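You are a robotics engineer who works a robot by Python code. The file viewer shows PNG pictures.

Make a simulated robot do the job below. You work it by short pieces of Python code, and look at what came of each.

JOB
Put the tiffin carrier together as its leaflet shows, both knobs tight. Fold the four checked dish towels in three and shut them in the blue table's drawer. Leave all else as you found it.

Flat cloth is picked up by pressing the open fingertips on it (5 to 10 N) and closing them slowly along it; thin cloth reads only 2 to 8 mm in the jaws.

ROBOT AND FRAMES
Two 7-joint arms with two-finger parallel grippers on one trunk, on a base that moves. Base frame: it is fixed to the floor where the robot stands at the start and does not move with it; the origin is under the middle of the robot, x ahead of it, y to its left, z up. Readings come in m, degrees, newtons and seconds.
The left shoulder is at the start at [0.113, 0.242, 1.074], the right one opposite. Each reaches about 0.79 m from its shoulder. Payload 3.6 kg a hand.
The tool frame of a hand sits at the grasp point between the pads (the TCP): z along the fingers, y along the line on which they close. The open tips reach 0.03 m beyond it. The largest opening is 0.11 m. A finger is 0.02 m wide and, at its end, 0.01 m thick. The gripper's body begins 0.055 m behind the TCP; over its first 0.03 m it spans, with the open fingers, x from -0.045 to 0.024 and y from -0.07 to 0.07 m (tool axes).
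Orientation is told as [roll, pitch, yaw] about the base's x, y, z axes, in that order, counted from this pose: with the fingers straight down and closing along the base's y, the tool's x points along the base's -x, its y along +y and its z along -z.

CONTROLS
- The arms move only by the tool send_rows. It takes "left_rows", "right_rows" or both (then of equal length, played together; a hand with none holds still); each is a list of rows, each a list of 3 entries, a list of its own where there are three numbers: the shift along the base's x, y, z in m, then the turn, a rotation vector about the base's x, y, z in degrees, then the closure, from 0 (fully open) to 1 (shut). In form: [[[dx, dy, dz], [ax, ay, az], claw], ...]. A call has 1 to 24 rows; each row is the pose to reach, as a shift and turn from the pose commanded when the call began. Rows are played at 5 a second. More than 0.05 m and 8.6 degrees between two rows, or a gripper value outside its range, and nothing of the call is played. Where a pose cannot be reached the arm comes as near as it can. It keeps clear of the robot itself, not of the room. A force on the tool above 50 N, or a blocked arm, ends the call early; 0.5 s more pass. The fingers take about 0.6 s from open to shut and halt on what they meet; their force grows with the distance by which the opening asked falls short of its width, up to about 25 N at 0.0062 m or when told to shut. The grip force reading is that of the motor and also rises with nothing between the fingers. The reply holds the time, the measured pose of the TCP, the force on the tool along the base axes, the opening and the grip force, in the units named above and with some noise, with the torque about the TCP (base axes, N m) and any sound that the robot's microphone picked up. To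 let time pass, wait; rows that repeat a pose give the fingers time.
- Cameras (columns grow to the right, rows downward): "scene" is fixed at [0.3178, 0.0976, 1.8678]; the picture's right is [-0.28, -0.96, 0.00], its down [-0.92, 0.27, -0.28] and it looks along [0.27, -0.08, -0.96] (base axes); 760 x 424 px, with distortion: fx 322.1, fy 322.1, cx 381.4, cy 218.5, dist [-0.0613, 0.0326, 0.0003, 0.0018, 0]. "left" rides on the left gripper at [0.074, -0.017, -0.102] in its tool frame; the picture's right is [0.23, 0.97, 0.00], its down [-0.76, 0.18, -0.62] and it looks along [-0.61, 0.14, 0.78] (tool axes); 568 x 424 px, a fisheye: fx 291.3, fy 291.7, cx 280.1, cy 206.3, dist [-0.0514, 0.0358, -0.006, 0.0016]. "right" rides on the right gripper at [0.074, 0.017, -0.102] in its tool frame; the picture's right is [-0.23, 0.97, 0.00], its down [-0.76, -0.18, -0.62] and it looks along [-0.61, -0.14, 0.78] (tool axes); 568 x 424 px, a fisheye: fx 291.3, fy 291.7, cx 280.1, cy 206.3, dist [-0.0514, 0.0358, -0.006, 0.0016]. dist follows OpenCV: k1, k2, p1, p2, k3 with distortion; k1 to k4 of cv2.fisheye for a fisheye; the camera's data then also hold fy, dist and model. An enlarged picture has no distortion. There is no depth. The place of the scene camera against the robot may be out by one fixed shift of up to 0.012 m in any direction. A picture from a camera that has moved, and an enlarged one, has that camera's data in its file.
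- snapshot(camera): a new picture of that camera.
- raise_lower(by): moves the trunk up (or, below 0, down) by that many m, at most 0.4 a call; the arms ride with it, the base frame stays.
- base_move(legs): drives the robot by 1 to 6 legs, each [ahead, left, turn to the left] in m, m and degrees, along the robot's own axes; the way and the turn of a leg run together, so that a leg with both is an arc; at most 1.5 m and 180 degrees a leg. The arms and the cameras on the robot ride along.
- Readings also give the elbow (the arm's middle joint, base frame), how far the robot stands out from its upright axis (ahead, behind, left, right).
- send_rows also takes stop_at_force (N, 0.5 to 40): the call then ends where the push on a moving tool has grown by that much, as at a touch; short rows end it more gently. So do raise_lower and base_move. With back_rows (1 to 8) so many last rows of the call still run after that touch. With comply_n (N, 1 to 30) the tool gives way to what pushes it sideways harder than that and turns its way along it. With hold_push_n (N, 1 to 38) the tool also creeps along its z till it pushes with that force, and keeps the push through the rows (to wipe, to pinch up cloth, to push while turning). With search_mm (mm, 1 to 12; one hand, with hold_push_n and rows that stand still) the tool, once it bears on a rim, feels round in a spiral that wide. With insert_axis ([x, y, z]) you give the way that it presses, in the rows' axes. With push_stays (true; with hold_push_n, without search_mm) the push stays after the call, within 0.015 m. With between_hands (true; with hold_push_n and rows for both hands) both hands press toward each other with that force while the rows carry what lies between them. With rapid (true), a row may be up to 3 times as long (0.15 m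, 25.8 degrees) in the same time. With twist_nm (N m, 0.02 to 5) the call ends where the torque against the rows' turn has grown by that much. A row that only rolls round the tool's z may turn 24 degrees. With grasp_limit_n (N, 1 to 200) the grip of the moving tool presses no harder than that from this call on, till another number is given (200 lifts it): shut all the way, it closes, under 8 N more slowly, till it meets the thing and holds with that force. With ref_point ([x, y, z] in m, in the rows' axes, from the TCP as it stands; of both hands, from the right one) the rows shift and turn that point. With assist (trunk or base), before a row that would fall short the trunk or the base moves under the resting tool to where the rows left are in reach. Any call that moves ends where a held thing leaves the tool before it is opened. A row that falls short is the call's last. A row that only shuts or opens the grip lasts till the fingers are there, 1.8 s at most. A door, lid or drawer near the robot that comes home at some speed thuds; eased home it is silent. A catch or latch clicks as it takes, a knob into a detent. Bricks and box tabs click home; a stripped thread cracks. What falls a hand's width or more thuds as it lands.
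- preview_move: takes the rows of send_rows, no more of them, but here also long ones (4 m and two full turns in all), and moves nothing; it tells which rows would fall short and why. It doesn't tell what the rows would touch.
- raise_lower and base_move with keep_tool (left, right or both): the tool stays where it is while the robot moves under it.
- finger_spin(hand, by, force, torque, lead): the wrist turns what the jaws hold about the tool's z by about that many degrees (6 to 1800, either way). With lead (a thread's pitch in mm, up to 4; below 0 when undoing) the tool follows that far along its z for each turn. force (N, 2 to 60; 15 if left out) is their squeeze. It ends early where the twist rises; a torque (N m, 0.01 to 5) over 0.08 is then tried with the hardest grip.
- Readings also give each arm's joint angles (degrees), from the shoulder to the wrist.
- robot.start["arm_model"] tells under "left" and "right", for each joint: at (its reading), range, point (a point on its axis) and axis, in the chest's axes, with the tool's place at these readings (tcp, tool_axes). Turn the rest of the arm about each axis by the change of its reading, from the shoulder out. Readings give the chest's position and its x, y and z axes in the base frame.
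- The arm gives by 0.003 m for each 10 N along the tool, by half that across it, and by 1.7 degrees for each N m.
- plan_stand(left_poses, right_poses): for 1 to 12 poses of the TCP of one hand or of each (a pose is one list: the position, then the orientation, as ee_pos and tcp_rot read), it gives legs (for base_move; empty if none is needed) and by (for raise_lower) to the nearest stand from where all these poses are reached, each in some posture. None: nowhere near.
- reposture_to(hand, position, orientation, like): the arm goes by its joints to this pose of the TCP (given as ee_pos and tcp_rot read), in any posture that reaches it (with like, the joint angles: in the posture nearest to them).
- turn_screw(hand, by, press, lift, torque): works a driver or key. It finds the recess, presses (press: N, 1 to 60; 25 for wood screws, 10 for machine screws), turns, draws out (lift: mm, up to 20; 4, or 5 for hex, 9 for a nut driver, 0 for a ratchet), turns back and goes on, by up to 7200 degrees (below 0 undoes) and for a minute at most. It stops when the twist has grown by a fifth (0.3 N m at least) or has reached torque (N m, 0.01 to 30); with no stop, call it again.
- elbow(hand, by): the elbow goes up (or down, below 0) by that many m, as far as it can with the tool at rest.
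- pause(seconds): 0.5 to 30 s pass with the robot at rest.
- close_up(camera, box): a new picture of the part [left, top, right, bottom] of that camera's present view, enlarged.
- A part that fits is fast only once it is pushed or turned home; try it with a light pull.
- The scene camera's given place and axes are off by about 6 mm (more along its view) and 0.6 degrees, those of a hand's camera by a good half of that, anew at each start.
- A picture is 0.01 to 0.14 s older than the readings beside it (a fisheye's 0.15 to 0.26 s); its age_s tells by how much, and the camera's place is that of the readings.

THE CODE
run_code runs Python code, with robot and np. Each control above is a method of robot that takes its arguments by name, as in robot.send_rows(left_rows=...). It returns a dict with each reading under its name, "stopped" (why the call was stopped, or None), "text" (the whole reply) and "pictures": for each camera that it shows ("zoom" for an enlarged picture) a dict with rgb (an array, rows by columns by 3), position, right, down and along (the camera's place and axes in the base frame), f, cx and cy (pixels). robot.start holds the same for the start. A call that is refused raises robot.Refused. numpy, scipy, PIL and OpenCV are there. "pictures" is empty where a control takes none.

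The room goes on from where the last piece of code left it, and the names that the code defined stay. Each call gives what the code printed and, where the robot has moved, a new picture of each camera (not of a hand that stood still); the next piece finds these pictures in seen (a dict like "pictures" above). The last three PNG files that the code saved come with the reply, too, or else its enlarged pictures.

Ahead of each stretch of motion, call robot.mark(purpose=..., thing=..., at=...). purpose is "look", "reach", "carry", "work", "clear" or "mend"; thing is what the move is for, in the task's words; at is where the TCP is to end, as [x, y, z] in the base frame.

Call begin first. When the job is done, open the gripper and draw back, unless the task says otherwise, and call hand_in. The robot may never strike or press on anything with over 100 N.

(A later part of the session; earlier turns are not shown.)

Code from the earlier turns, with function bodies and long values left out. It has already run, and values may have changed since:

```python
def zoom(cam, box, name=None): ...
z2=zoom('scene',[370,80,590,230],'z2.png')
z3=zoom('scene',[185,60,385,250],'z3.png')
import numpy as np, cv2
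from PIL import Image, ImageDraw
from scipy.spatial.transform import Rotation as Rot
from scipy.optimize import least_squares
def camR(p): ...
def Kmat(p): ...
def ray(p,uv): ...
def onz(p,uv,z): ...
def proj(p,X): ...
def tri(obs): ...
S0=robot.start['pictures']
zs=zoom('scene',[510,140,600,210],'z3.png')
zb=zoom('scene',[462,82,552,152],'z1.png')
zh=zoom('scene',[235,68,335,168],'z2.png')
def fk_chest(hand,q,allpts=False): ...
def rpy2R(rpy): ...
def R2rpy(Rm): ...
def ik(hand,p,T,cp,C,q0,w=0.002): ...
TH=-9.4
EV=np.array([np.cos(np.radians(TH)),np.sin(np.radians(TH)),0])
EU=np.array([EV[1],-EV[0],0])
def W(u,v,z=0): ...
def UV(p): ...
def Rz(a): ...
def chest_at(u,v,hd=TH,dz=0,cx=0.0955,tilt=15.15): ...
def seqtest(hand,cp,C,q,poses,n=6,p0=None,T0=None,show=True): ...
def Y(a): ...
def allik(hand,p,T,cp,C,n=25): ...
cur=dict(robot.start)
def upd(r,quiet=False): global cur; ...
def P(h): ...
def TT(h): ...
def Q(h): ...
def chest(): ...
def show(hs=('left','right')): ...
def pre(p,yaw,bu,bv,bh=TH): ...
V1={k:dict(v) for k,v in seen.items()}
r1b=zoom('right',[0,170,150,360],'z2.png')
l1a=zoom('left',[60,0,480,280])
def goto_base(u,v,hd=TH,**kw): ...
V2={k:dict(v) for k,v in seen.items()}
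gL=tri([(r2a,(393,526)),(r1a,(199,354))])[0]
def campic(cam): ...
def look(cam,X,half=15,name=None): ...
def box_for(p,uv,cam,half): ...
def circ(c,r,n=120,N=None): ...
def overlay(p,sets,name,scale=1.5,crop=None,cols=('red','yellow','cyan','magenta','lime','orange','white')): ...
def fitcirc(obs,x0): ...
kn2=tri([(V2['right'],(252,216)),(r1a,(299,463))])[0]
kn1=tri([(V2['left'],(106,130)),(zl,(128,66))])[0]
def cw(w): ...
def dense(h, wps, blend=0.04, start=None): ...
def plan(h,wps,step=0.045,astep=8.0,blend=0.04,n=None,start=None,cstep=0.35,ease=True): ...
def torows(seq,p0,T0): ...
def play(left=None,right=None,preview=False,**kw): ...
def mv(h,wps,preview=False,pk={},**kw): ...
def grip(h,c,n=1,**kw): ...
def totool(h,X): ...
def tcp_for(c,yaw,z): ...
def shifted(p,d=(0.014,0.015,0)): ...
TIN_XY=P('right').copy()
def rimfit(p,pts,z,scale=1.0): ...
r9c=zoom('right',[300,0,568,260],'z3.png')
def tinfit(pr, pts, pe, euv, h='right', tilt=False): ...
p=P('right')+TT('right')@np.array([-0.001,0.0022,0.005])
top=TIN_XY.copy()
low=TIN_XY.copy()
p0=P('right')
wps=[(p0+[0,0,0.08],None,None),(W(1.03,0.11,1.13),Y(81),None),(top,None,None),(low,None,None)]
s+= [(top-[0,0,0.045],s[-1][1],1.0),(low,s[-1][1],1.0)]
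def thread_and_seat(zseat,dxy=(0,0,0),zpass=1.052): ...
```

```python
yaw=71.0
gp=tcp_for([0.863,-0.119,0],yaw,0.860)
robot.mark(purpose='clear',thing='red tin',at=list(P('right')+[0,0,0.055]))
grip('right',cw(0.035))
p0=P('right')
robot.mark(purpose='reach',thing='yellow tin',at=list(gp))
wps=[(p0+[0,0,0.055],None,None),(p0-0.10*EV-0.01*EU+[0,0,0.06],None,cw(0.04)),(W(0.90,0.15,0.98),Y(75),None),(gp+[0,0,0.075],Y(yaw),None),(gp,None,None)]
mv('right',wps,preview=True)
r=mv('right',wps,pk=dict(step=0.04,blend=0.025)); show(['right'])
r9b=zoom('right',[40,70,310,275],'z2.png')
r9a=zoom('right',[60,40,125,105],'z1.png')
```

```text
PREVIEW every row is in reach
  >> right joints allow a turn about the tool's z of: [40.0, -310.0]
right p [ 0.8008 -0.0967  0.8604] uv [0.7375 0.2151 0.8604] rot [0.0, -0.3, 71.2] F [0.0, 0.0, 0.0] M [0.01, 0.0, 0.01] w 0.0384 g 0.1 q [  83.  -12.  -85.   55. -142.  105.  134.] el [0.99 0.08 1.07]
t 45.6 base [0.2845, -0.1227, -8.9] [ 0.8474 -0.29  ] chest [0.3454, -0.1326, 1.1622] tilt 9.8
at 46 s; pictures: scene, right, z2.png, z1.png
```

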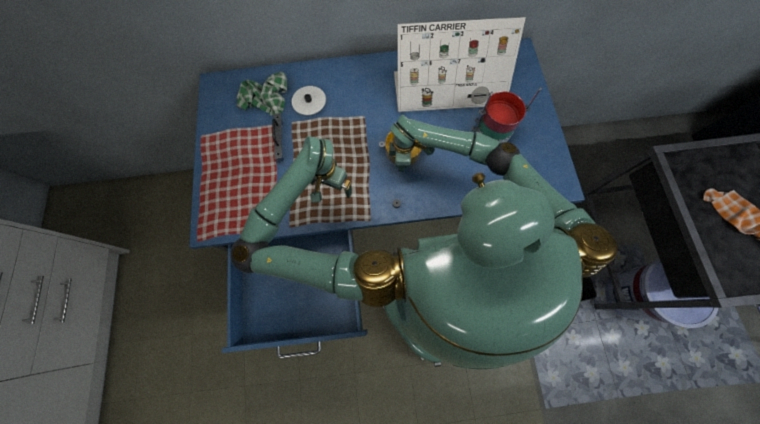

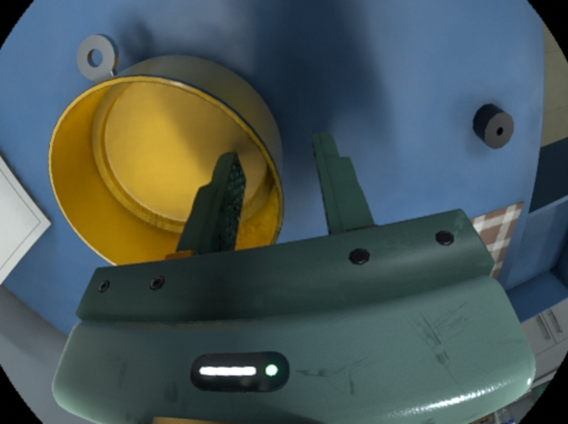

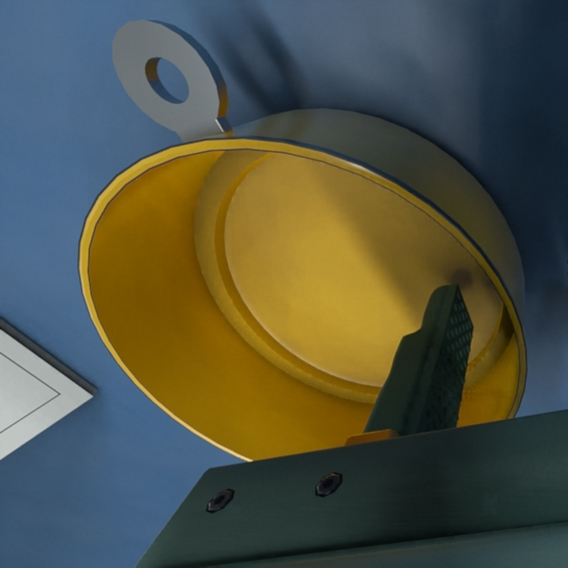

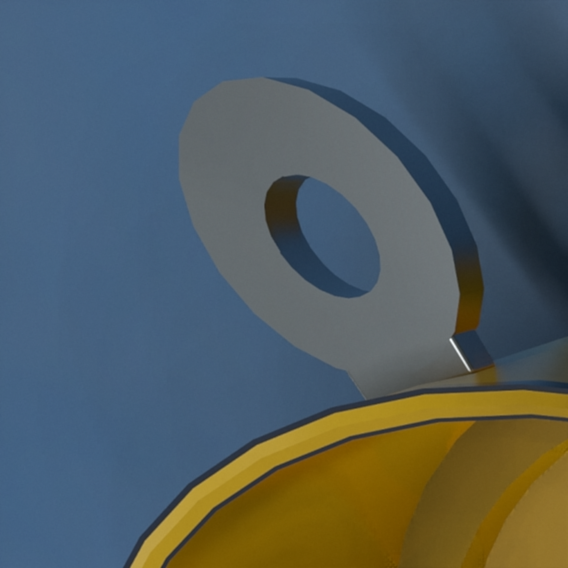

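```python
x,E,a,e=tinfit(r9b,[(85,270),(97,215),(140,168),(220,143),(330,158),(410,193),(470,243),(515,310),(523,370),(105,335),(160,402),(245,458)],r9a,(322,236))
print(x,E,a,e,totool('right',x),totool('right',E))
d=totool('right',x)-np.array([-0.0005,-0.066,-0.003]); print(d)
p=P('right')+TT('right')@d; T=Y(a-0.3)
r=play(right=[(p,T,cw(0.036)),(p,T,cw(0.02)),(p,T,1.0),(p,T,1.0),(p,T,1.0)]); show(['right'])
r10a=zoom('right',[60,40,125,105],'z1.png')
r10b=zoom('right',[40,70,310,275],'z2.png')
```

```text
[ 0.8596 -0.1223  0.8561] [ 0.8354 -0.1971  0.8438] 72.06878621056664 0.0007700866467666573 [ 0.0053 -0.0639  0.0043] [ 0.0839 -0.0651  0.0162]
[0.0058 0.0021 0.0073]
  >> right joints allow a turn about the tool's z of: [40.0, -310.0]
right p [ 0.7968 -0.1023  0.8543] uv [0.7436 0.2121 0.8543] rot [-0.2, 0.1, 71.3] F [0.2, 1.1, 6.6] M [-0.22, 0.06, 0.0] w 0.0036 g 24.3 q [  82.  -11.  -86.   57. -142.  105.  134.] el [1.   0.08 1.07]
t 47.0 base [0.2845, -0.1227, -8.9] [ 0.8474 -0.29  ] chest [0.3449, -0.1327, 1.1622] tilt 9.8
at 47 s; pictures: scene, right, z1.png, z2.png
```

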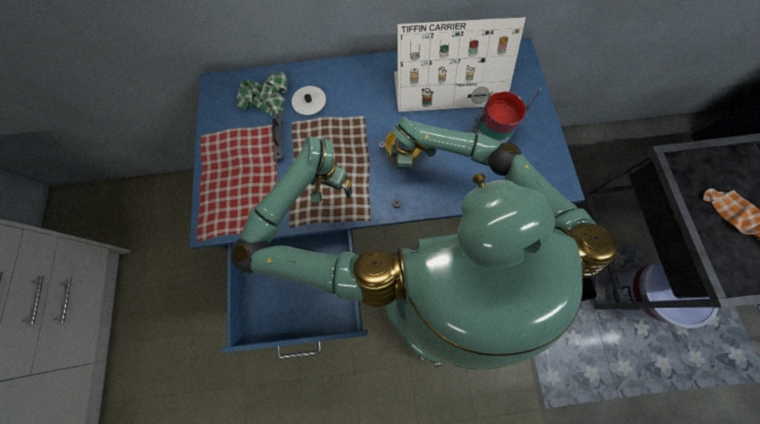

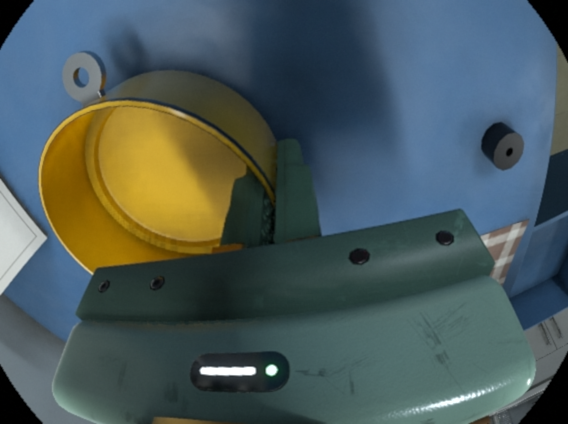

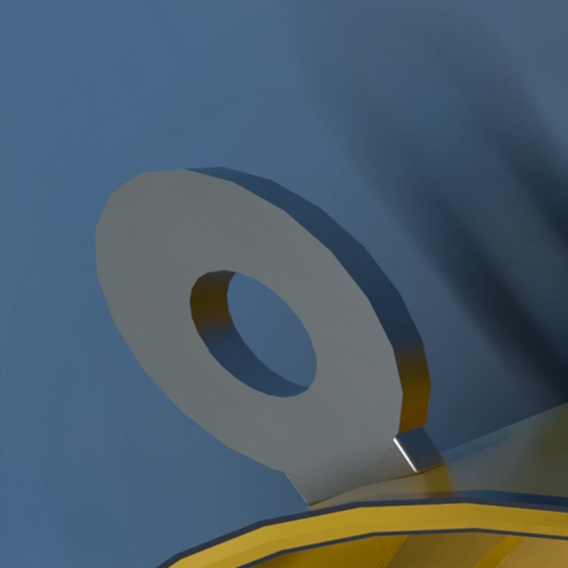

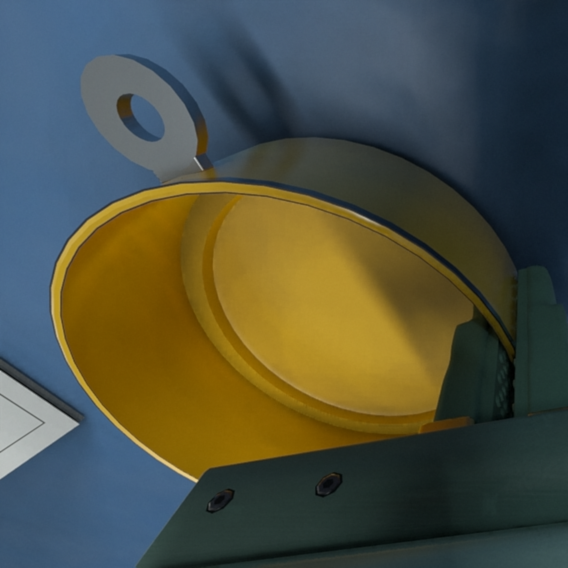

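```python
top=TIN_XY.copy(); top[2]=1.128; low=TIN_XY.copy(); low[2]=1.071
robot.mark(purpose='carry',thing='yellow tin',at=[TIN_XY[0],TIN_XY[1],0.998])
p0=P('right')
wps=[(p0+[0,0,0.10],None,None),(W(0.88,0.20,1.128),Y(78),None),(top,Y(81),None),(low,None,None)]
mv('right',wps,preview=True)
s=plan('right',wps[:3]+[(top-[0,0,0.03],None,None)],blend=0.025,step=0.045)
s+= [(top-[0,0,0.045],s[-1][1],1.0),(low,s[-1][1],1.0)]
r=play(right=s); show(['right'])
r6a=zoom('right',[60,40,125,105],'z1.png')
s6a=zoom('scene',[478,82,502,100],'z2.png')
l6a=zoom('left',[24,378,32,386],'z3.png')
```

```text
PREVIEW every row is in reach
  >> right joints allow a turn about the tool's z of: [100.0, -270.0]
right p [ 0.7757 -0.4573  1.0699] uv [1.0973 0.2493 1.0699] rot [0.2, 0.1, 81.2] F [0.0, -0.1, -1.8] M [0.02, 0.1, 0.0] w 0.0036 g 24.9 q [ 110.   44.  -87.   89. -126.  125.   92.] el [1.28 0.03 1.21]
t 50.8 base [0.2845, -0.1227, -8.9] [ 0.8474 -0.29  ] chest [0.3452, -0.1329, 1.1626] tilt 9.8
at 51 s; pictures: scene, right, z1.png, z2.png, z3.png
```

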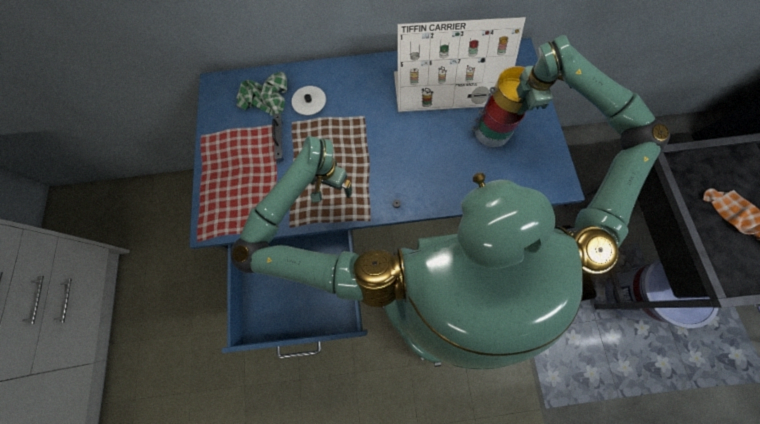

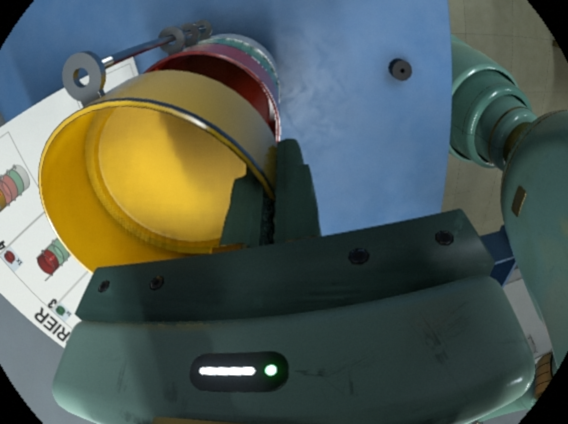

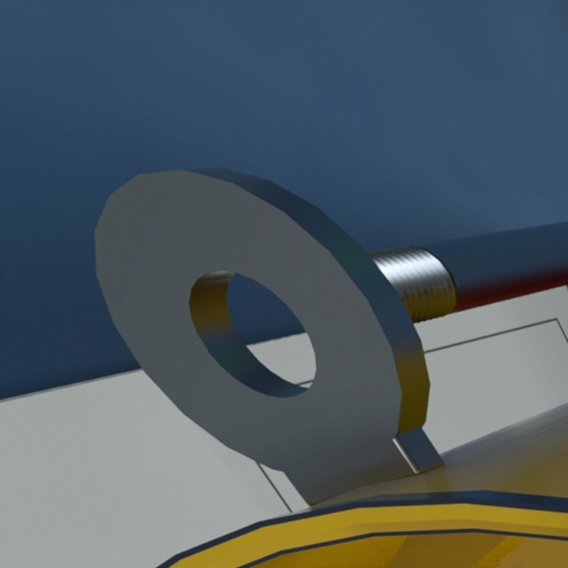

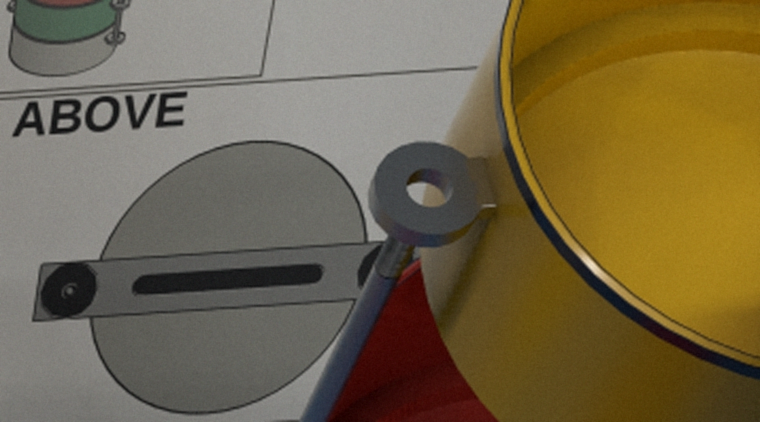

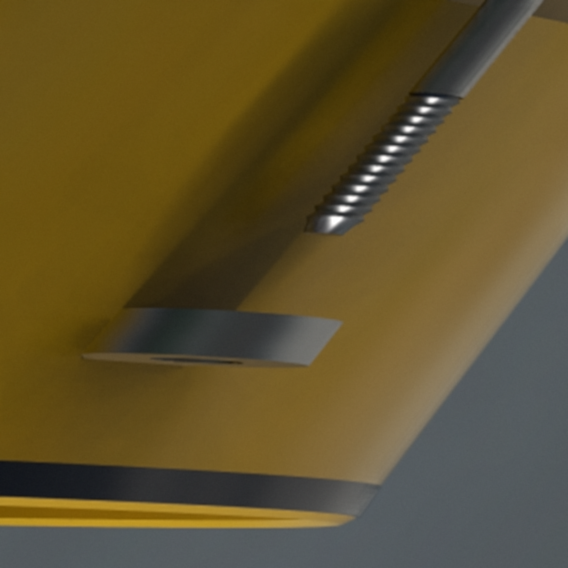

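```python
p=P('right')+0.0014*EV; T=Rz(-0.9)@TT('right')
a=p-[0,0,0.002]; b=p.copy(); b[2]=1.048
s=[(a,T,1.0)]+plan('right',[(b,T,1.0)],step=0.005,start=(a,T,1.0))
r=play(right=s,stop_at_force=3); show(['right'])
if not r['stopped']:
    p=P('right'); p[2]=1.011
    r=mv('right',[(p,None,None)],pk=dict(step=0.015)); show(['right'])
    p[2]=0.987
    r=mv('right',[(p,None,None)],pk=dict(step=0.004),stop_at_force=4); show(['right'])
l8=look('left',[0.837,-0.467,0.96],26,'z1.png')
r6a=zoom('right',[20,20,220,160],'z2.png')
```

```text
>> right joints allow a turn about the tool's z of: [100.0, -270.0]
right p [ 0.7771 -0.4565  1.0474] uv [1.0963 0.2505 1.0474] rot [0.4, 0.1, 80.2] F [0.0, 0.0, -1.8] M [0.01, 0.11, 0.01] w 0.0036 g 24.9 q [ 107.   44.  -87.   90. -126.  122.   95.] el [1.28 0.04 1.19]
t 52.7 base [0.2845, -0.1227, -8.9] [ 0.8474 -0.29  ] chest [0.3453, -0.133, 1.1626] tilt 9.8
  >> right joints allow a turn about the tool's z of: [90.0, -270.0]
right p [ 0.7769 -0.4569  1.0108] uv [1.0967 0.2504 1.0108] rot [0.4, 0.1, 80.2] F [0.1, 0.0, -1.8] M [0.02, 0.12, 0.0] w 0.0036 g 24.8 q [ 102.   45.  -86.   92. -128.  118.   98.] el [1.29 0.03 1.17]
t 54.0 base [0.2845, -0.1227, -8.9] [ 0.8474 -0.29  ] chest [0.3452, -0.133, 1.1626] tilt 9.8
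STOPPED: stopped in row 6 (right hand): the force on the tool changed by as much as was asked; the commanded pose now lies on the row's line, as far along as the tool got
  >> right joints allow a turn about the tool's z of: [90.0, -280.0]
  >> stopped in row 6 (right hand): the force on the tool changed by as much as was asked; the commanded pose now lies on the row's line, as far along as the tool got
right p [ 0.7768 -0.4566  1.0009] uv [1.0965 0.2502 1.0009] rot [0.1, 0.3, 80.2] F [0.1, 0.1, -0.7] M [-0.01, 0.04, 0.0] w 0.0036 g 24.5 q [ 101.   45.  -86.   92. -128.  117.   99.] el [1.29 0.03 1.17]
t 55.6 base [0.2845, -0.1227, -8.9] [ 0.8474 -0.29  ] chest [0.3452, -0.1329, 1.1626] tilt 9.8
at 56 s; pictures: scene, right, z1.png, z2.png
```

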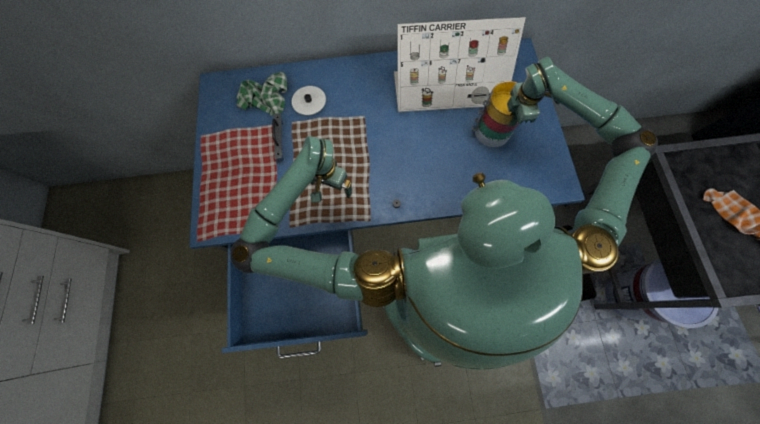

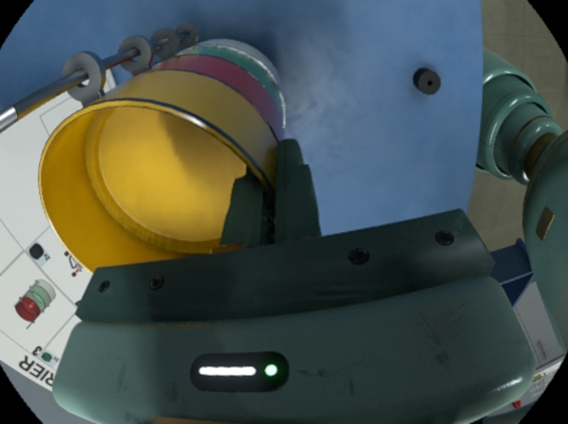

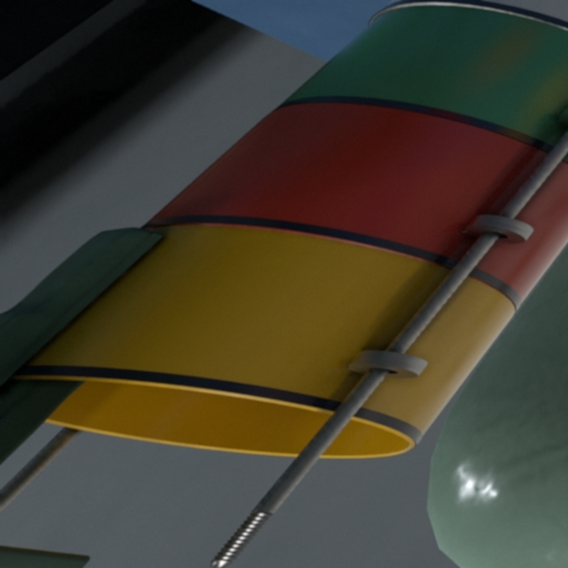

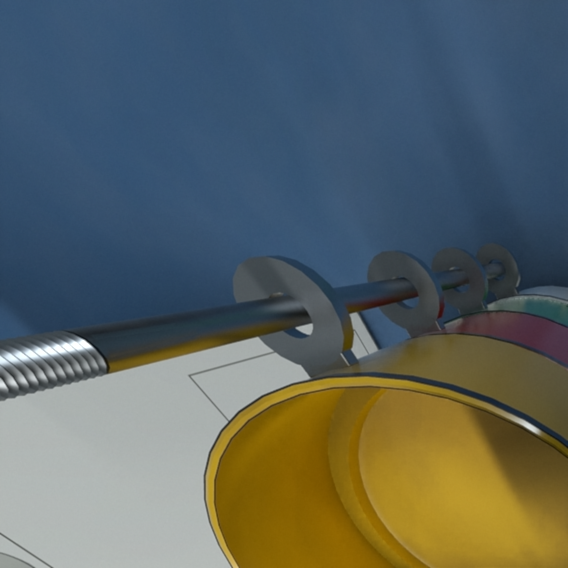

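```python
def raw(z,uv):  # zoom pixel -> ray
    return ray(z,uv)[0]
cal=[(raw(zs,(215,225)),gL+[0.001,0,-0.002]),(raw(zs,(460,152)),np.array([0.6218,-0.6556,0.8517])),(raw(zs,(54,272)),kn2),(raw(z2,(145,348)),kn1),
(raw(z2,(345,297)),np.array([0.6513,-0.2905,0.8517])),(raw(z2,(225,189)),np.array([0.8354,-0.1950,0.850])),(raw(zb,(435,255)),np.array([0.828,-0.5441,0.8517])),
(raw(zb,(587,32)),np.array([0.828,-0.5441,1.055])),(raw(zb,(291,64)),np.array([0.8527,-0.390,1.055])),(raw(z3,(571,358)),np.array([0.6362,0.0679,0.8129]))]
X,e=tri([(V1['left'],(453,124)),(S0['left'],(487,155))]); print('drawer FL corner',X,e)
print(tri([(V2['left'],(435,7)),(shifted(z3),(395,372))]),tri([(V2['left'],(471,4)),(shifted(z3),(367,377))]))
o0=np.array(S0['scene']['position'])
def res(x):
    Rr=Rot.from_rotvec(x[3:]).as_matrix(); out=[]
    for d,X in cal:
        dd=Rr@d; v=X-(o0+x[:3]); out+=list(np.cross(dd,v))
    return np.r_[np.array(out)/0.002,x[:3]/0.009,x[3:]/0.008]
s=least_squares(res,np.zeros(6),x_scale=0.01); SCX=s.x; print(SCX[:3],np.degrees(SCX[3:])); print(np.round(np.linalg.norm(s.fun[:-6].reshape(-1,3),axis=1)*2,1))
def fix(p):
    q=dict(p); Rr=Rot.from_rotvec(SCX[3:]).as_matrix(); q['position']=o0+SCX[:3]
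    for k in('right','down','along'): q[k]=Rr@np.array(p[k])
    return q
sd=zoom('scene',[215,225,375,370],'z1.png')
lb=zoom('left',[430,190,510,310],'z2.png')
sb=zoom('scene',[255,105,305,170],'z3.png')
Image.fromarray(l1a['rgb']).save('z0.png')
```

```text
drawer FL corner [0.3478 0.6379 0.7875] [0.0001426356473213431, 0.0001426356473215243]
(array([0.6894, 0.3369, 0.8187]), [0.005183835589518649, 0.005183835589518652]) (array([0.6919, 0.3781, 0.8262]), [0.005565948312295433, 0.005565948312295584])
[0.0093 0.0104 0.008 ] [ 0.4956 -0.3014 -0.144 ]
[1.5 0.4 4.5 2.6 0.5 2.1 2.6 1.3 0.  1.9]
at 56 s; pictures: z2.png, z3.png, z0.png
```

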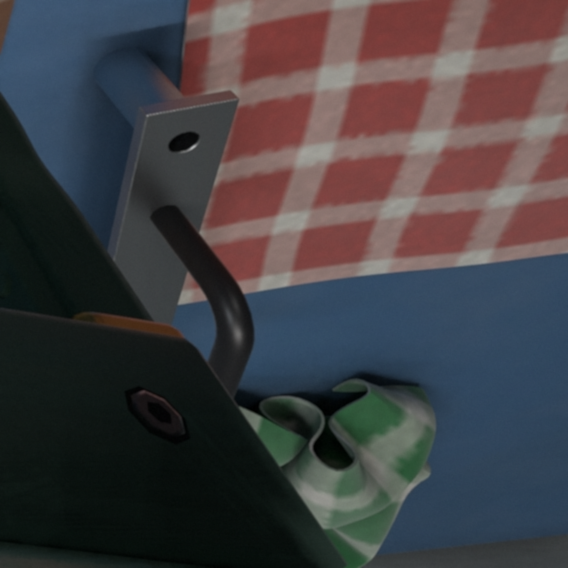

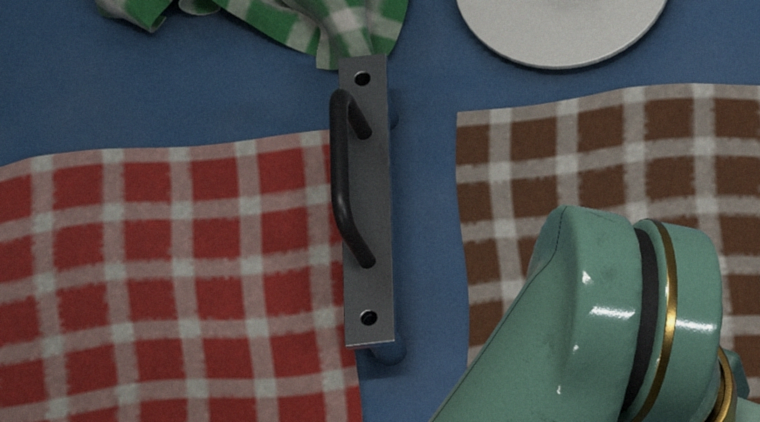

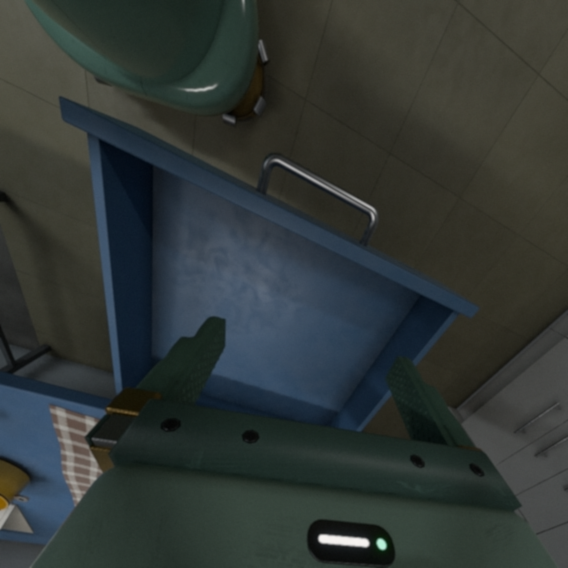

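```python
hN,e=tri([(lb,(184,142)),(fix(sb),(369,318))]); print('bar near hole',hN,UV(hN),e)
hF=onz(fix(sb),(362,78),hN[2]); print('far hole',hF,UV(hF),np.linalg.norm(hF-hN),np.degrees(np.arctan2(*(hF-hN)[[1,0]])))
print('handle foot',tri([(lb,(163,213)),(fix(sb),(368,263))]))
print('handle bend',tri([(lb,(235,320)),(fix(sb),(340,205))]))
print('sleeve foot',tri([(lb,(122,75)),(fix(sb),(389,349))]))
for z in (0.835,0.845): print('lid knob top',z,onz(fix(zh),(475,125),z))
print('lid',tri([(fix(zh),(475,125)),(r1b,(246,352))]))
c,e=rimfit(fix(zh),[(410,145),(440,92),(487,80),(535,100),(551,138),(520,188),(470,201),(425,182)],0.818); print(c,e,UV([c[0],c[1],0]))
sdv=Image.fromarray(sd['rgb']); sdv.save('z1.png')
```

```text
bar near hole [0.9502 0.3158 0.8648] [0.3061 0.2951 0.8648] [0.0005473243688093396, 0.0005473243688094244]
far hole [1.1025 0.2894 0.8648] [0.3073 0.4497 0.8648] 0.15460425590182553 -9.818789926076544
handle foot (array([0.9845, 0.3098, 0.864 ]), [0.0004979119360152306, 0.0004979119360154214])
handle bend (array([1.    , 0.3117, 0.8996]), [0.0017657769568205355, 0.00176577695682058])
sleeve foot (array([0.9498, 0.3152, 0.8294]), [0.00022430050788507092, 0.00022430050788488422])
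lid knob top 0.835 [1.1791 0.1652 0.835 ]
lid knob top 0.845 [1.1709 0.1646 0.845 ]
lid (array([1.1738, 0.1686, 0.8341]), [0.005820421840143142, 0.005820421840143014])
[1.1758 0.1651 0.0672] 0.0010259827813864225 [0.4179 0.5423 0.    ]
at 56 s; pictures: z1.png
```

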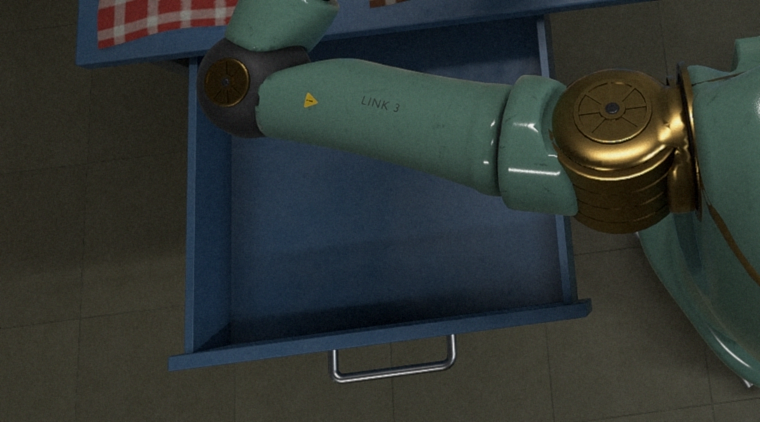

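```python
f=fix(sd)
for n,a,b in [('handle R',(451,366),(272,158)),('handle L',(337,379),(374,213)),('front R top',(590,312),(60,97)),('front L top',(169,370),(478,311)),('floor L',(230,343),(419,295)),('side L top',(190,352),(455,316))]:
    X,e=tri([(f,a),(l1a,b)]); print(n,UV(X),e)
for n,a in [('floor back L',(233,130)),('floor R',(558,300))]: print(n,UV(onz(f,a,0.67)))
for n,a in [('side R in',(562,300)),('side R out',(576,300)),('side L out',(185,352)),('side L in',(193,352)),('sideR back',(543,20)),('sideL back',(193,62))]: print(n,UV(onz(f,a,0.765)))
SC=fix(S0['scene'])
for n,uv in dict(FL=(191,245),FR=(584,200),BL=(201,73),BR=(532,39),redFL=(197,240),redFR=(277,229),redBL=(201,135),redBR=(272,125),brFL=(290,226),brFR=(370,220),brBL=(291,122),brBR=(365,116),lfL=(398,111),lfR=(507,106)).items(): print(n,UV(onz(SC,uv,0.81)))
print(UV(onz(f,(77,63),0.81)),UV(onz(f,(660,0),0.81)),UV(onz(fix(zs),(557,357),0.81)))
```

```text
handle R [ 0.3766 -0.385   0.7244] [0.0005871806703506219, 0.0005871806703507454]
handle L [ 0.2457 -0.3844  0.7299] [0.00273600391888193, 0.0027360039188820654]
front R top [ 0.5483 -0.3456  0.7759] [0.0031355970245696527, 0.0031355970245697047]
front L top [ 0.0731 -0.3468  0.7782] [0.0014445603514959386, 0.0014445603514959635]
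floor L [ 0.1045 -0.3268  0.6848] [0.003339716910663868, 0.003339716910663682]
side L top [ 0.0965 -0.3303  0.7789] [0.001021578085210505, 0.0010215780852104687]
floor back L [ 0.0986 -0.0654  0.67  ]
floor R [ 0.5035 -0.329   0.67  ]
side R in [ 0.5167 -0.3262  0.765 ]
side R out [ 0.5327 -0.3281  0.765 ]
side L out [ 0.085  -0.3293  0.765 ]
side L in [ 0.094  -0.3304  0.765 ]
sideR back [0.5267 0.0072 0.765 ]
sideL back [0.0895 0.0082 0.765 ]
FL [-0.0245  0.0181  0.81  ]
FR [1.3631 0.0078 0.81  ]
BL [-0.0236  0.748   0.81  ]
BR [1.3691 0.7361 0.81  ]
redFL [-0.0038  0.0334  0.81  ]
redFR [0.2787 0.0379 0.81  ]
redBL [-0.008   0.4509  0.81  ]
redBR [0.2697 0.4554 0.81  ]
brFL [0.3244 0.043  0.81  ]
brFR [0.6018 0.0296 0.81  ]
brBL [0.3436 0.4583 0.81  ]
brBR [0.6292 0.4458 0.81  ]
lfL [0.7579 0.4515 0.81  ]
lfR [1.1821 0.4222 0.81  ]
[-0.0273  0.0125  0.81  ] [0.6732 0.0025 0.81  ] [1.3652 0.01   0.81  ]
at 56 s; pictures: none, as the robot has not moved
```

```python
tl=zoom('left',[40,0,240,40],'z1.png')
tr=zoom('right',[440,40,568,330],'z2.png')
print(tl['position'],tr['position'])
```

```text
[0.6553 0.1901 1.1014] [ 0.7472 -0.5252  1.1017]
at 56 s; pictures: z1.png, z2.png
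```

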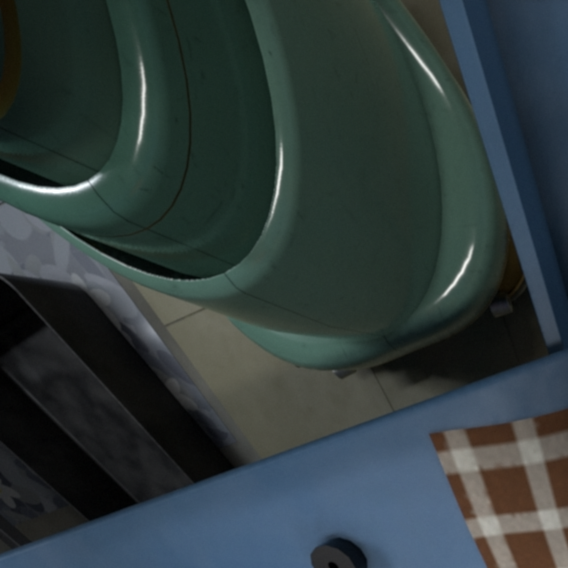

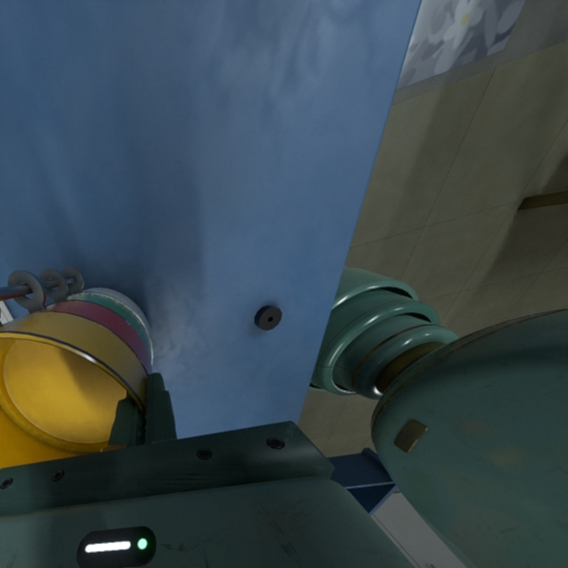

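```python
def midplane(p,uv):
    b=cur['robot x, y, heading']; nl=Rz(b[2])@np.array([0,1.,0]); fw=Rz(b[2])@np.array([1.,0,0]); o=np.array([b[0],b[1],0])
    d=ray(p,uv)[0]; t=(o-p['position'])@nl/(d@nl); X=p['position']+t*d; return round((X-o)@fw,3),round(X[2],3)
for uv in [(392,338),(240,292),(228,272),(148,228),(110,207),(90,182),(2,128)]: print('seam',uv,midplane(tl,uv))
for uv in [(372,430),(385,465),(420,520),(460,565),(375,400),(360,388),(355,375)]: print('sil',uv,midplane(tr,uv))
def inbody(X):
    b=cur['robot x, y, heading']; return Rz(-b[2])@(X-np.array([b[0],b[1],0]))
for a,b_ in [((465,434),(428,428)),((393,526),(406,451)),((400,418),(410,419))]:
    X,e=tri([(r9c,a),(tr,b_)]); print('badge',inbody(X),e)
tl2=zoom('left',[30,0,130,60],'z1.png')
```

```text
seam (392, 338) (np.float64(0.188), np.float64(0.224))
seam (240, 292) (np.float64(0.161), np.float64(0.523))
seam (228, 272) (np.float64(0.146), np.float64(0.522))
seam (148, 228) (np.float64(0.127), np.float64(0.589))
seam (110, 207) (np.float64(0.12), np.float64(0.614))
seam (90, 182) (np.float64(0.108), np.float64(0.616))
seam (2, 128) (np.float64(0.093), np.float64(0.658))
sil (372, 430) (np.float64(0.184), np.float64(0.837))
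sil (385, 465) (np.float64(0.223), np.float64(0.908))
sil (420, 520) (np.float64(0.25), np.float64(0.989))
sil (460, 565) (np.float64(0.257), np.float64(1.035))
sil (375, 400) (np.float64(0.12), np.float64(0.762))
sil (360, 388) (np.float64(0.112), np.float64(0.715))
sil (355, 375) (np.float64(0.084), np.float64(0.663))
badge [ 0.1517 -0.0303  0.8721] [0.00324426332314639, 0.0032442633231464695]
badge [0.1626 0.0144 0.8788] [0.0010644412265016217, 0.0010644412265013903]
badge [ 0.1567 -0.0315  0.8514] [0.002411103654755497, 0.00241110365475543]
at 56 s; pictures: z1.png
```

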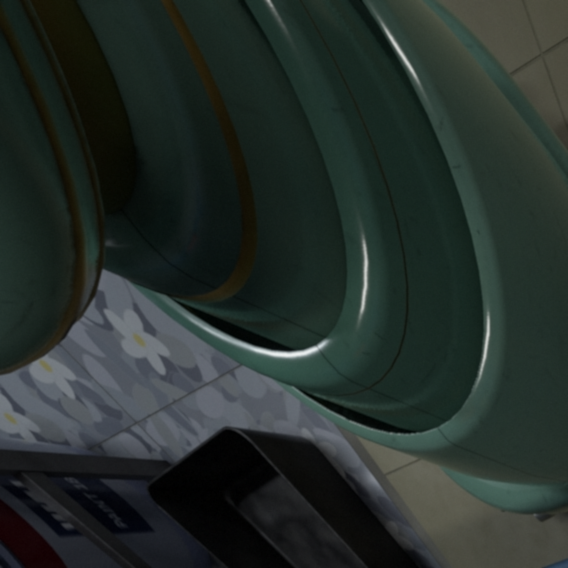

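```python
def both(lw,rw,pk={},pkr=None,preview=False,**kw):
    pkr=pk if pkr is None else pkr
    a=plan('left',lw,**pk); b=plan('right',rw,**pkr); n=max(len(a),len(b))
    a=plan('left',lw,n=n,**pk); b=plan('right',rw,n=n,**pkr)
    return play(left=a,right=b,preview=preview,**kw)
robot.mark(purpose='clear',thing='yellow tin',at=list(W(1.12,0.10,1.07)))
grip('right',cw(0.035))
p0=P('right')
rw=[(p0+[0,0,0.06],None,None),(W(1.12,0.10,1.07),None,cw(0.06))]
lw=[(W(0.34,-0.12,0.95),Y(-60),0.7),(W(0.33,-0.385,0.90),Y(-75),1.0),(W(0.33,-0.385,0.785),Y(-80),1.0)]
both(lw,rw,preview=True)
cp,C=chest(); seqtest('left',cp,C,Q('left'),[('a',*lw[0][:2]),('b',*lw[1][:2]),('c',*lw[2][:2]),('d',W(0.33,-0.2,0.785),Y(-99)),('e',W(0.33,-0.025,0.785),Y(-99))])
```

```text
PREVIEW every row is in reach
a        [  72.  134.  -84.  136. -109.   78.  109.] e 0.0000 0.0 worst 0.0000 elbow [ 0.36 -0.39  1.25]
b        [  38.  145. -130.  124.  -11.   14.   -4.] e 0.0000 0.0 worst 0.0057 elbow [ 0.41 -0.34  1.37]
c        [  48.  120. -145.  114.   89.   14. -102.] e 0.0000 0.0 worst 0.0000 elbow [ 0.33 -0.32  1.26]
d        [ -11.  116.  -74.  124.  144.   13. -144.] e 0.0000 0.0 worst 0.0000 elbow [ 0.31 -0.17  1.26]
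e        [ -41.  131.  -31.  113.  162.   -2. -127.] e 0.0000 0.0 worst 0.0000 elbow [ 0.36 -0.05  1.26]
at 56 s; pictures: scene, right
```

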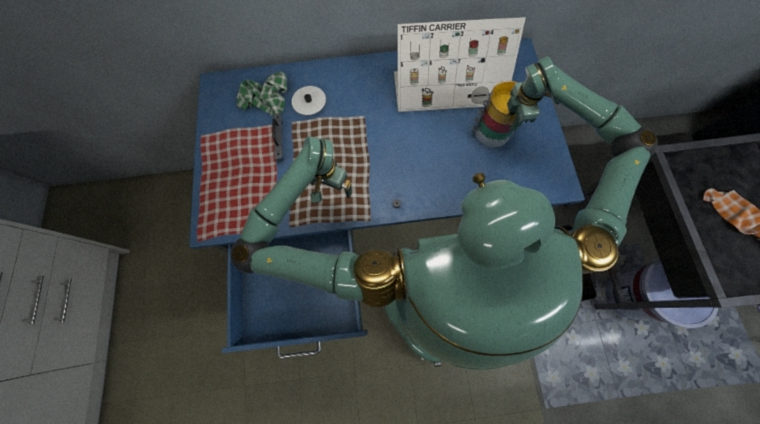

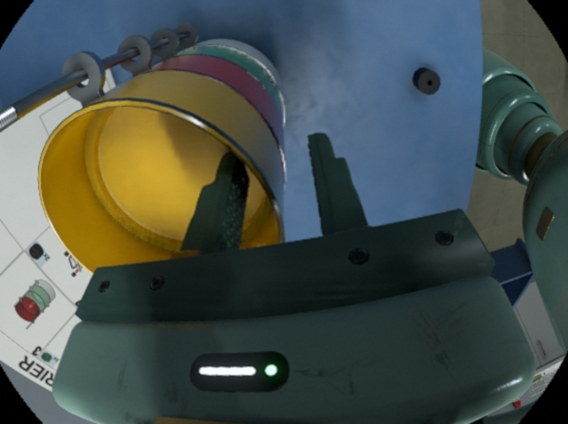

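```python
for u in (0.18,0.30):
  for yaw in (-40,-99):
    print('u',u,'yaw',yaw)
    for mg,q,el in [s for s in allik('left',W(u,-0.385,0.785),Y(yaw),cp,C,30) if s[1][5]>0 and s[1][4]<0][:4]: print('  ',round(mg),np.round(q),np.round(UV(el),2))
```

```text
u 0.18 yaw -40
   8 [  80.  130. -139.   81.  -60.   39.   60.] [ 0.36 -0.4   1.2 ]
   8 [  79.  130. -139.   81.  -57.   38.   59.] [ 0.35 -0.39  1.21]
   2 [ -64.   27.   65.   81. -127.   84.   58.] [ 0.44 -0.46  1.07]
u 0.18 yaw -99
   14 [ -49.   23.   77.   81. -150.  103.  -14.] [ 0.46 -0.45  1.01]
   7 [  77.  129. -140.   81.  -53.   37.   -1.] [ 0.35 -0.39  1.21]
   2 [ -64.   27.   65.   81. -127.   84.   -1.] [ 0.44 -0.46  1.07]
   2 [ -64.   27.   65.   81. -127.   84.   -1.] [ 0.44 -0.46  1.07]
u 0.3 yaw -40
   2 [ -64.    6.   65.  109. -140.   89.   64.] [ 0.55 -0.5   1.06]
u 0.3 yaw -99
   10 [ -52.    2.   75.  109. -154.  105.   -8.] [ 0.57 -0.48  1.01]
   4 [  64.  133. -143.  109.  -63.   11.   24.] [ 0.37 -0.39  1.26]
   4 [  64.  132. -143.  109.  -61.   10.   22.] [ 0.37 -0.39  1.26]
at 56 s; pictures: none, as the robot has not moved
```

```python
mv('right',rw,pk=dict(blend=0.025))
robot.mark(purpose='reach',thing='drawer',at=list(W(0.34,-0.385,0.785)))
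r=goto_base(0.80,-0.42,TH+35)
lw=[(W(0.33,-0.385,0.87),Y(-50),1.0),(W(0.33,-0.385,0.785),Y(-54),1.0)]
mv('left',lw,preview=True)
cp,C=chest(); seqtest('left',cp,C,Q('left'),[('a',*lw[0][:2]),('b',*lw[1][:2]),('d',W(0.35,-0.2,0.785),Y(-54)),('e',W(0.35,-0.025,0.785),Y(-54))])
show()
```

```text
>> right joints allow a turn about the tool's z of: [80.0, -280.0]
PREVIEW every row is in reach
a        [  50.   92.  -65.  138. -133.   86.  129.] e 0.0000 0.0 worst 0.0000 elbow [ 0.29 -0.65  1.16]
b        [  42.   84.  -72.  129. -143.   76.  131.] e 0.0000 0.0 worst 0.0000 elbow [ 0.28 -0.63  1.11]
d        [  60.   50.  -74.  107. -149.  100.  126.] e 0.0000 0.0 worst 0.0000 elbow [ 0.27 -0.47  1.02]
e        [  72.   19.  -75.   63. -146.   99.  112.] e 0.0000 0.0 worst 0.0000 elbow [ 0.34 -0.31  1.03]
left p [0.3661 0.4275 0.9997] uv [ 0.2913 -0.2993  0.9997] rot [-0.1, 0.1, -3.2] F [0.3, -0.1, 0.2] M [0.01, 0.04, 0.0] w 0.1099 g 0.0 q [  71.   75.  -52.  125. -136.  129.  153.] el [ 0.26 -0.58  1.13]
right p [ 0.6319 -0.1363  1.0693] uv [0.8041 0.055  1.0693] rot [0.0, 0.0, 114.7] F [0.1, 0.1, 0.0] M [-0.01, 0.02, 0.0] w 0.0605 g 0.0 q [ 109.   65.  -80.  126. -122.  129.  108.] el [1.08 0.07 1.19]
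t 60.2 base [0.16, -0.0558, 25.3] [ 0.8018 -0.4237] chest [0.2192, -0.0278, 1.1629] tilt 9.8
at 60 s; pictures: scene, right, left
```

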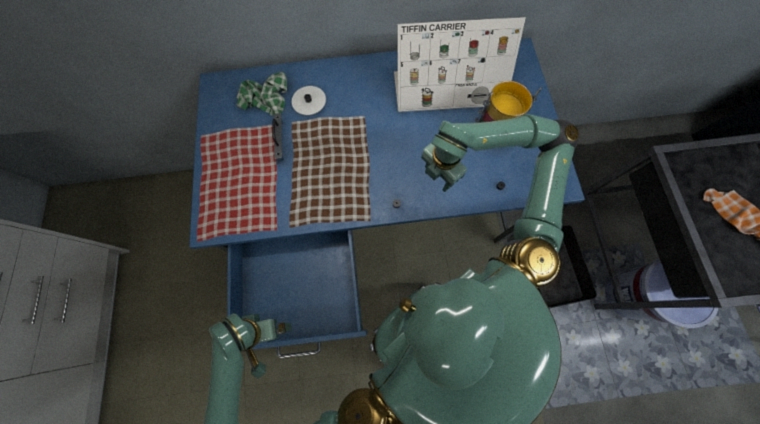

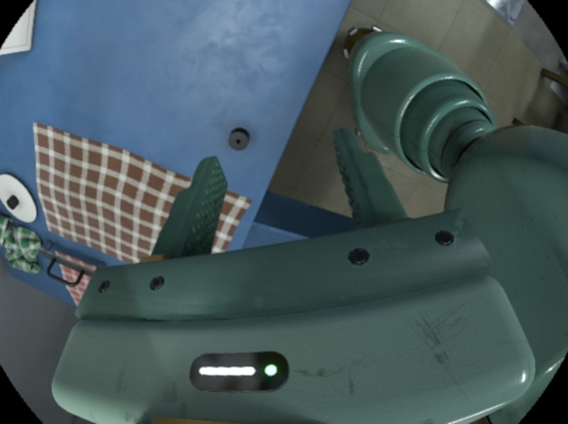

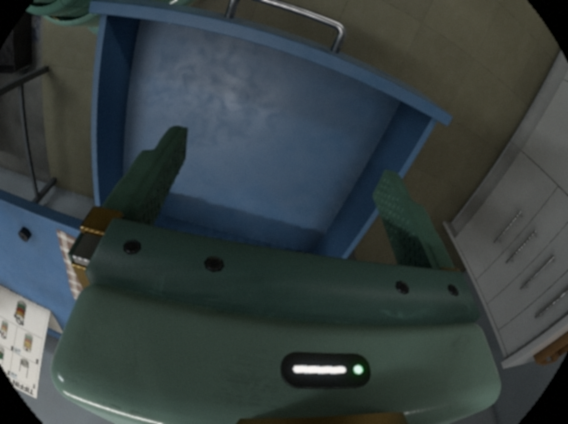

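```python
V11={k:dict(v) for k,v in seen.items()}
r11=zoom('right',[0,160,110,320])
lw=[(W(0.33,-0.385,0.87),Y(-75),1.0),(W(0.33,-0.385,0.787),Y(-99),1.0)]
r=mv('left',lw,pk=dict(step=0.04,blend=0.03)); show(['left'])
robot.mark(purpose='work',thing='drawer',at=list(W(0.34,-0.04,0.787)))
r=mv('left',[(W(0.33,-0.345,0.787),None,None)],pk=dict(step=0.012)); show(['left'])
```

```text
>> left joints allow a turn about the tool's z of: [260.0, -90.0]
left p [0.2753 0.4034 0.7867] uv [ 0.3299 -0.385   0.7867] rot [-0.2, 0.0, -99.0] F [-0.2, 0.2, 0.1] M [-0.04, -0.02, 0.01] w 0.0 g 20.1 q [  40.   84.  -70.  130. -143.   77.   86.] el [ 0.28 -0.64  1.11]
t 63.5 base [0.16, -0.0557, 25.3] [ 0.8017 -0.4238] chest [0.2187, -0.0276, 1.1626] tilt 9.8
  >> left joints allow a turn about the tool's z of: [260.0, -90.0]
left p [0.3105 0.397  0.7872] uv [ 0.3305 -0.3492  0.7872] rot [-0.3, -0.1, -99.0] F [-11.2, 1.6, 2.6] M [-0.1, -0.02, -0.12] w 0.0 g 19.3 q [  44.   77.  -68.  126. -144.   85.   83.] el [ 0.27 -0.61  1.08]
t 64.8 base [0.1599, -0.0557, 25.3] [ 0.8017 -0.4239] chest [0.2173, -0.0276, 1.1628] tilt 9.7
at 65 s; pictures: scene, left, 132_zoom.png
```

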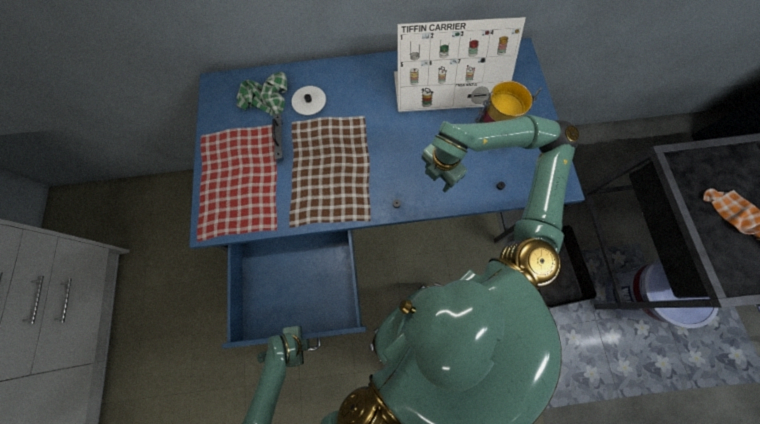

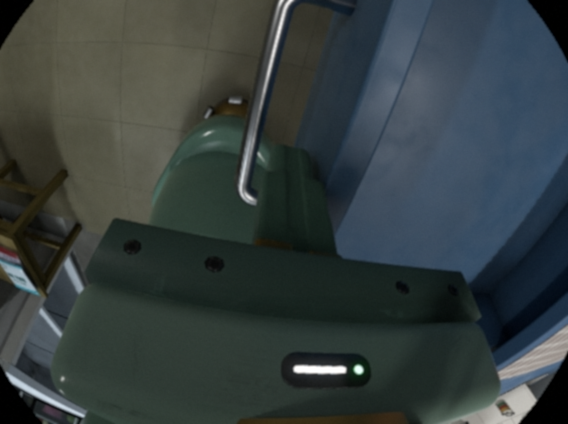

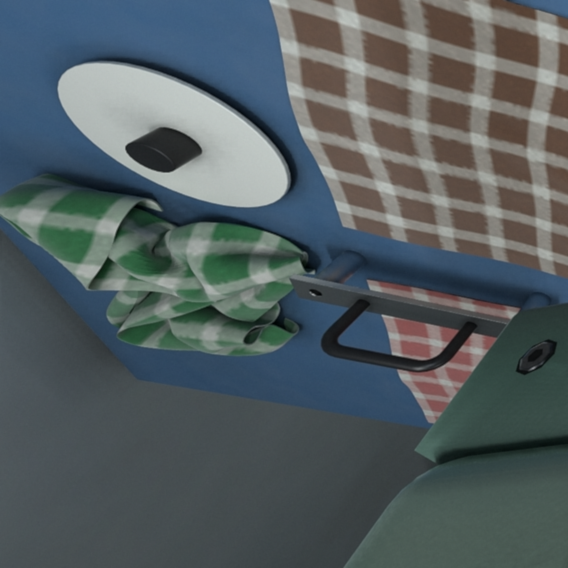

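```python
r=mv('left',[(W(0.345,-0.042,0.787),Y(-99),None)],pk=dict(step=0.024)); show(['left'])
f=fix(zh)
print('lid knob top',tri([(r11,(147,156)),(f,(475,125))]))
print('far hole',tri([(r11,(316,293)),(fix(sb),(362,78))]))
print('handle far bend',tri([(r11,(329,346)),(fix(sb),(340,97))]))
print('handle top', [onz(r11,(385,361),z) for z in (0.9,0.905,0.91)])
sd2=zoom('scene',[205,205,375,295],'z1.png')
```

```text
>> left joints allow a turn about the tool's z of: [250.0, -110.0]
left p [0.6114 0.3362 0.7861] uv [ 0.3413 -0.0424  0.7861] rot [-0.2, -0.1, -98.7] F [-10.4, 7.7, -1.5] M [0.0, -0.01, -0.04] w 0.0 g 19.6 q [  73.   23.  -78.   68. -143.   98.   70.] el [ 0.32 -0.33  1.03]
t 68.3 base [0.16, -0.0557, 25.3] [ 0.8017 -0.4238] chest [0.2179, -0.0267, 1.1623] tilt 9.8
lid knob top (array([1.1766, 0.166 , 0.8356]), [0.001724629231435124, 0.0017246292314350574])
far hole (array([1.1111, 0.2929, 0.8495]), [0.002624364110193126, 0.0026243641101929152])
handle far bend (array([1.0709, 0.2992, 0.8918]), [0.0020408834777457226, 0.002040883477745539])
handle top [array([1.0206, 0.297 , 0.9   ]), array([1.0137, 0.2876, 0.905 ]), array([1.0067, 0.2782, 0.91  ])]
at 68 s; pictures: scene, left, z1.png
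```

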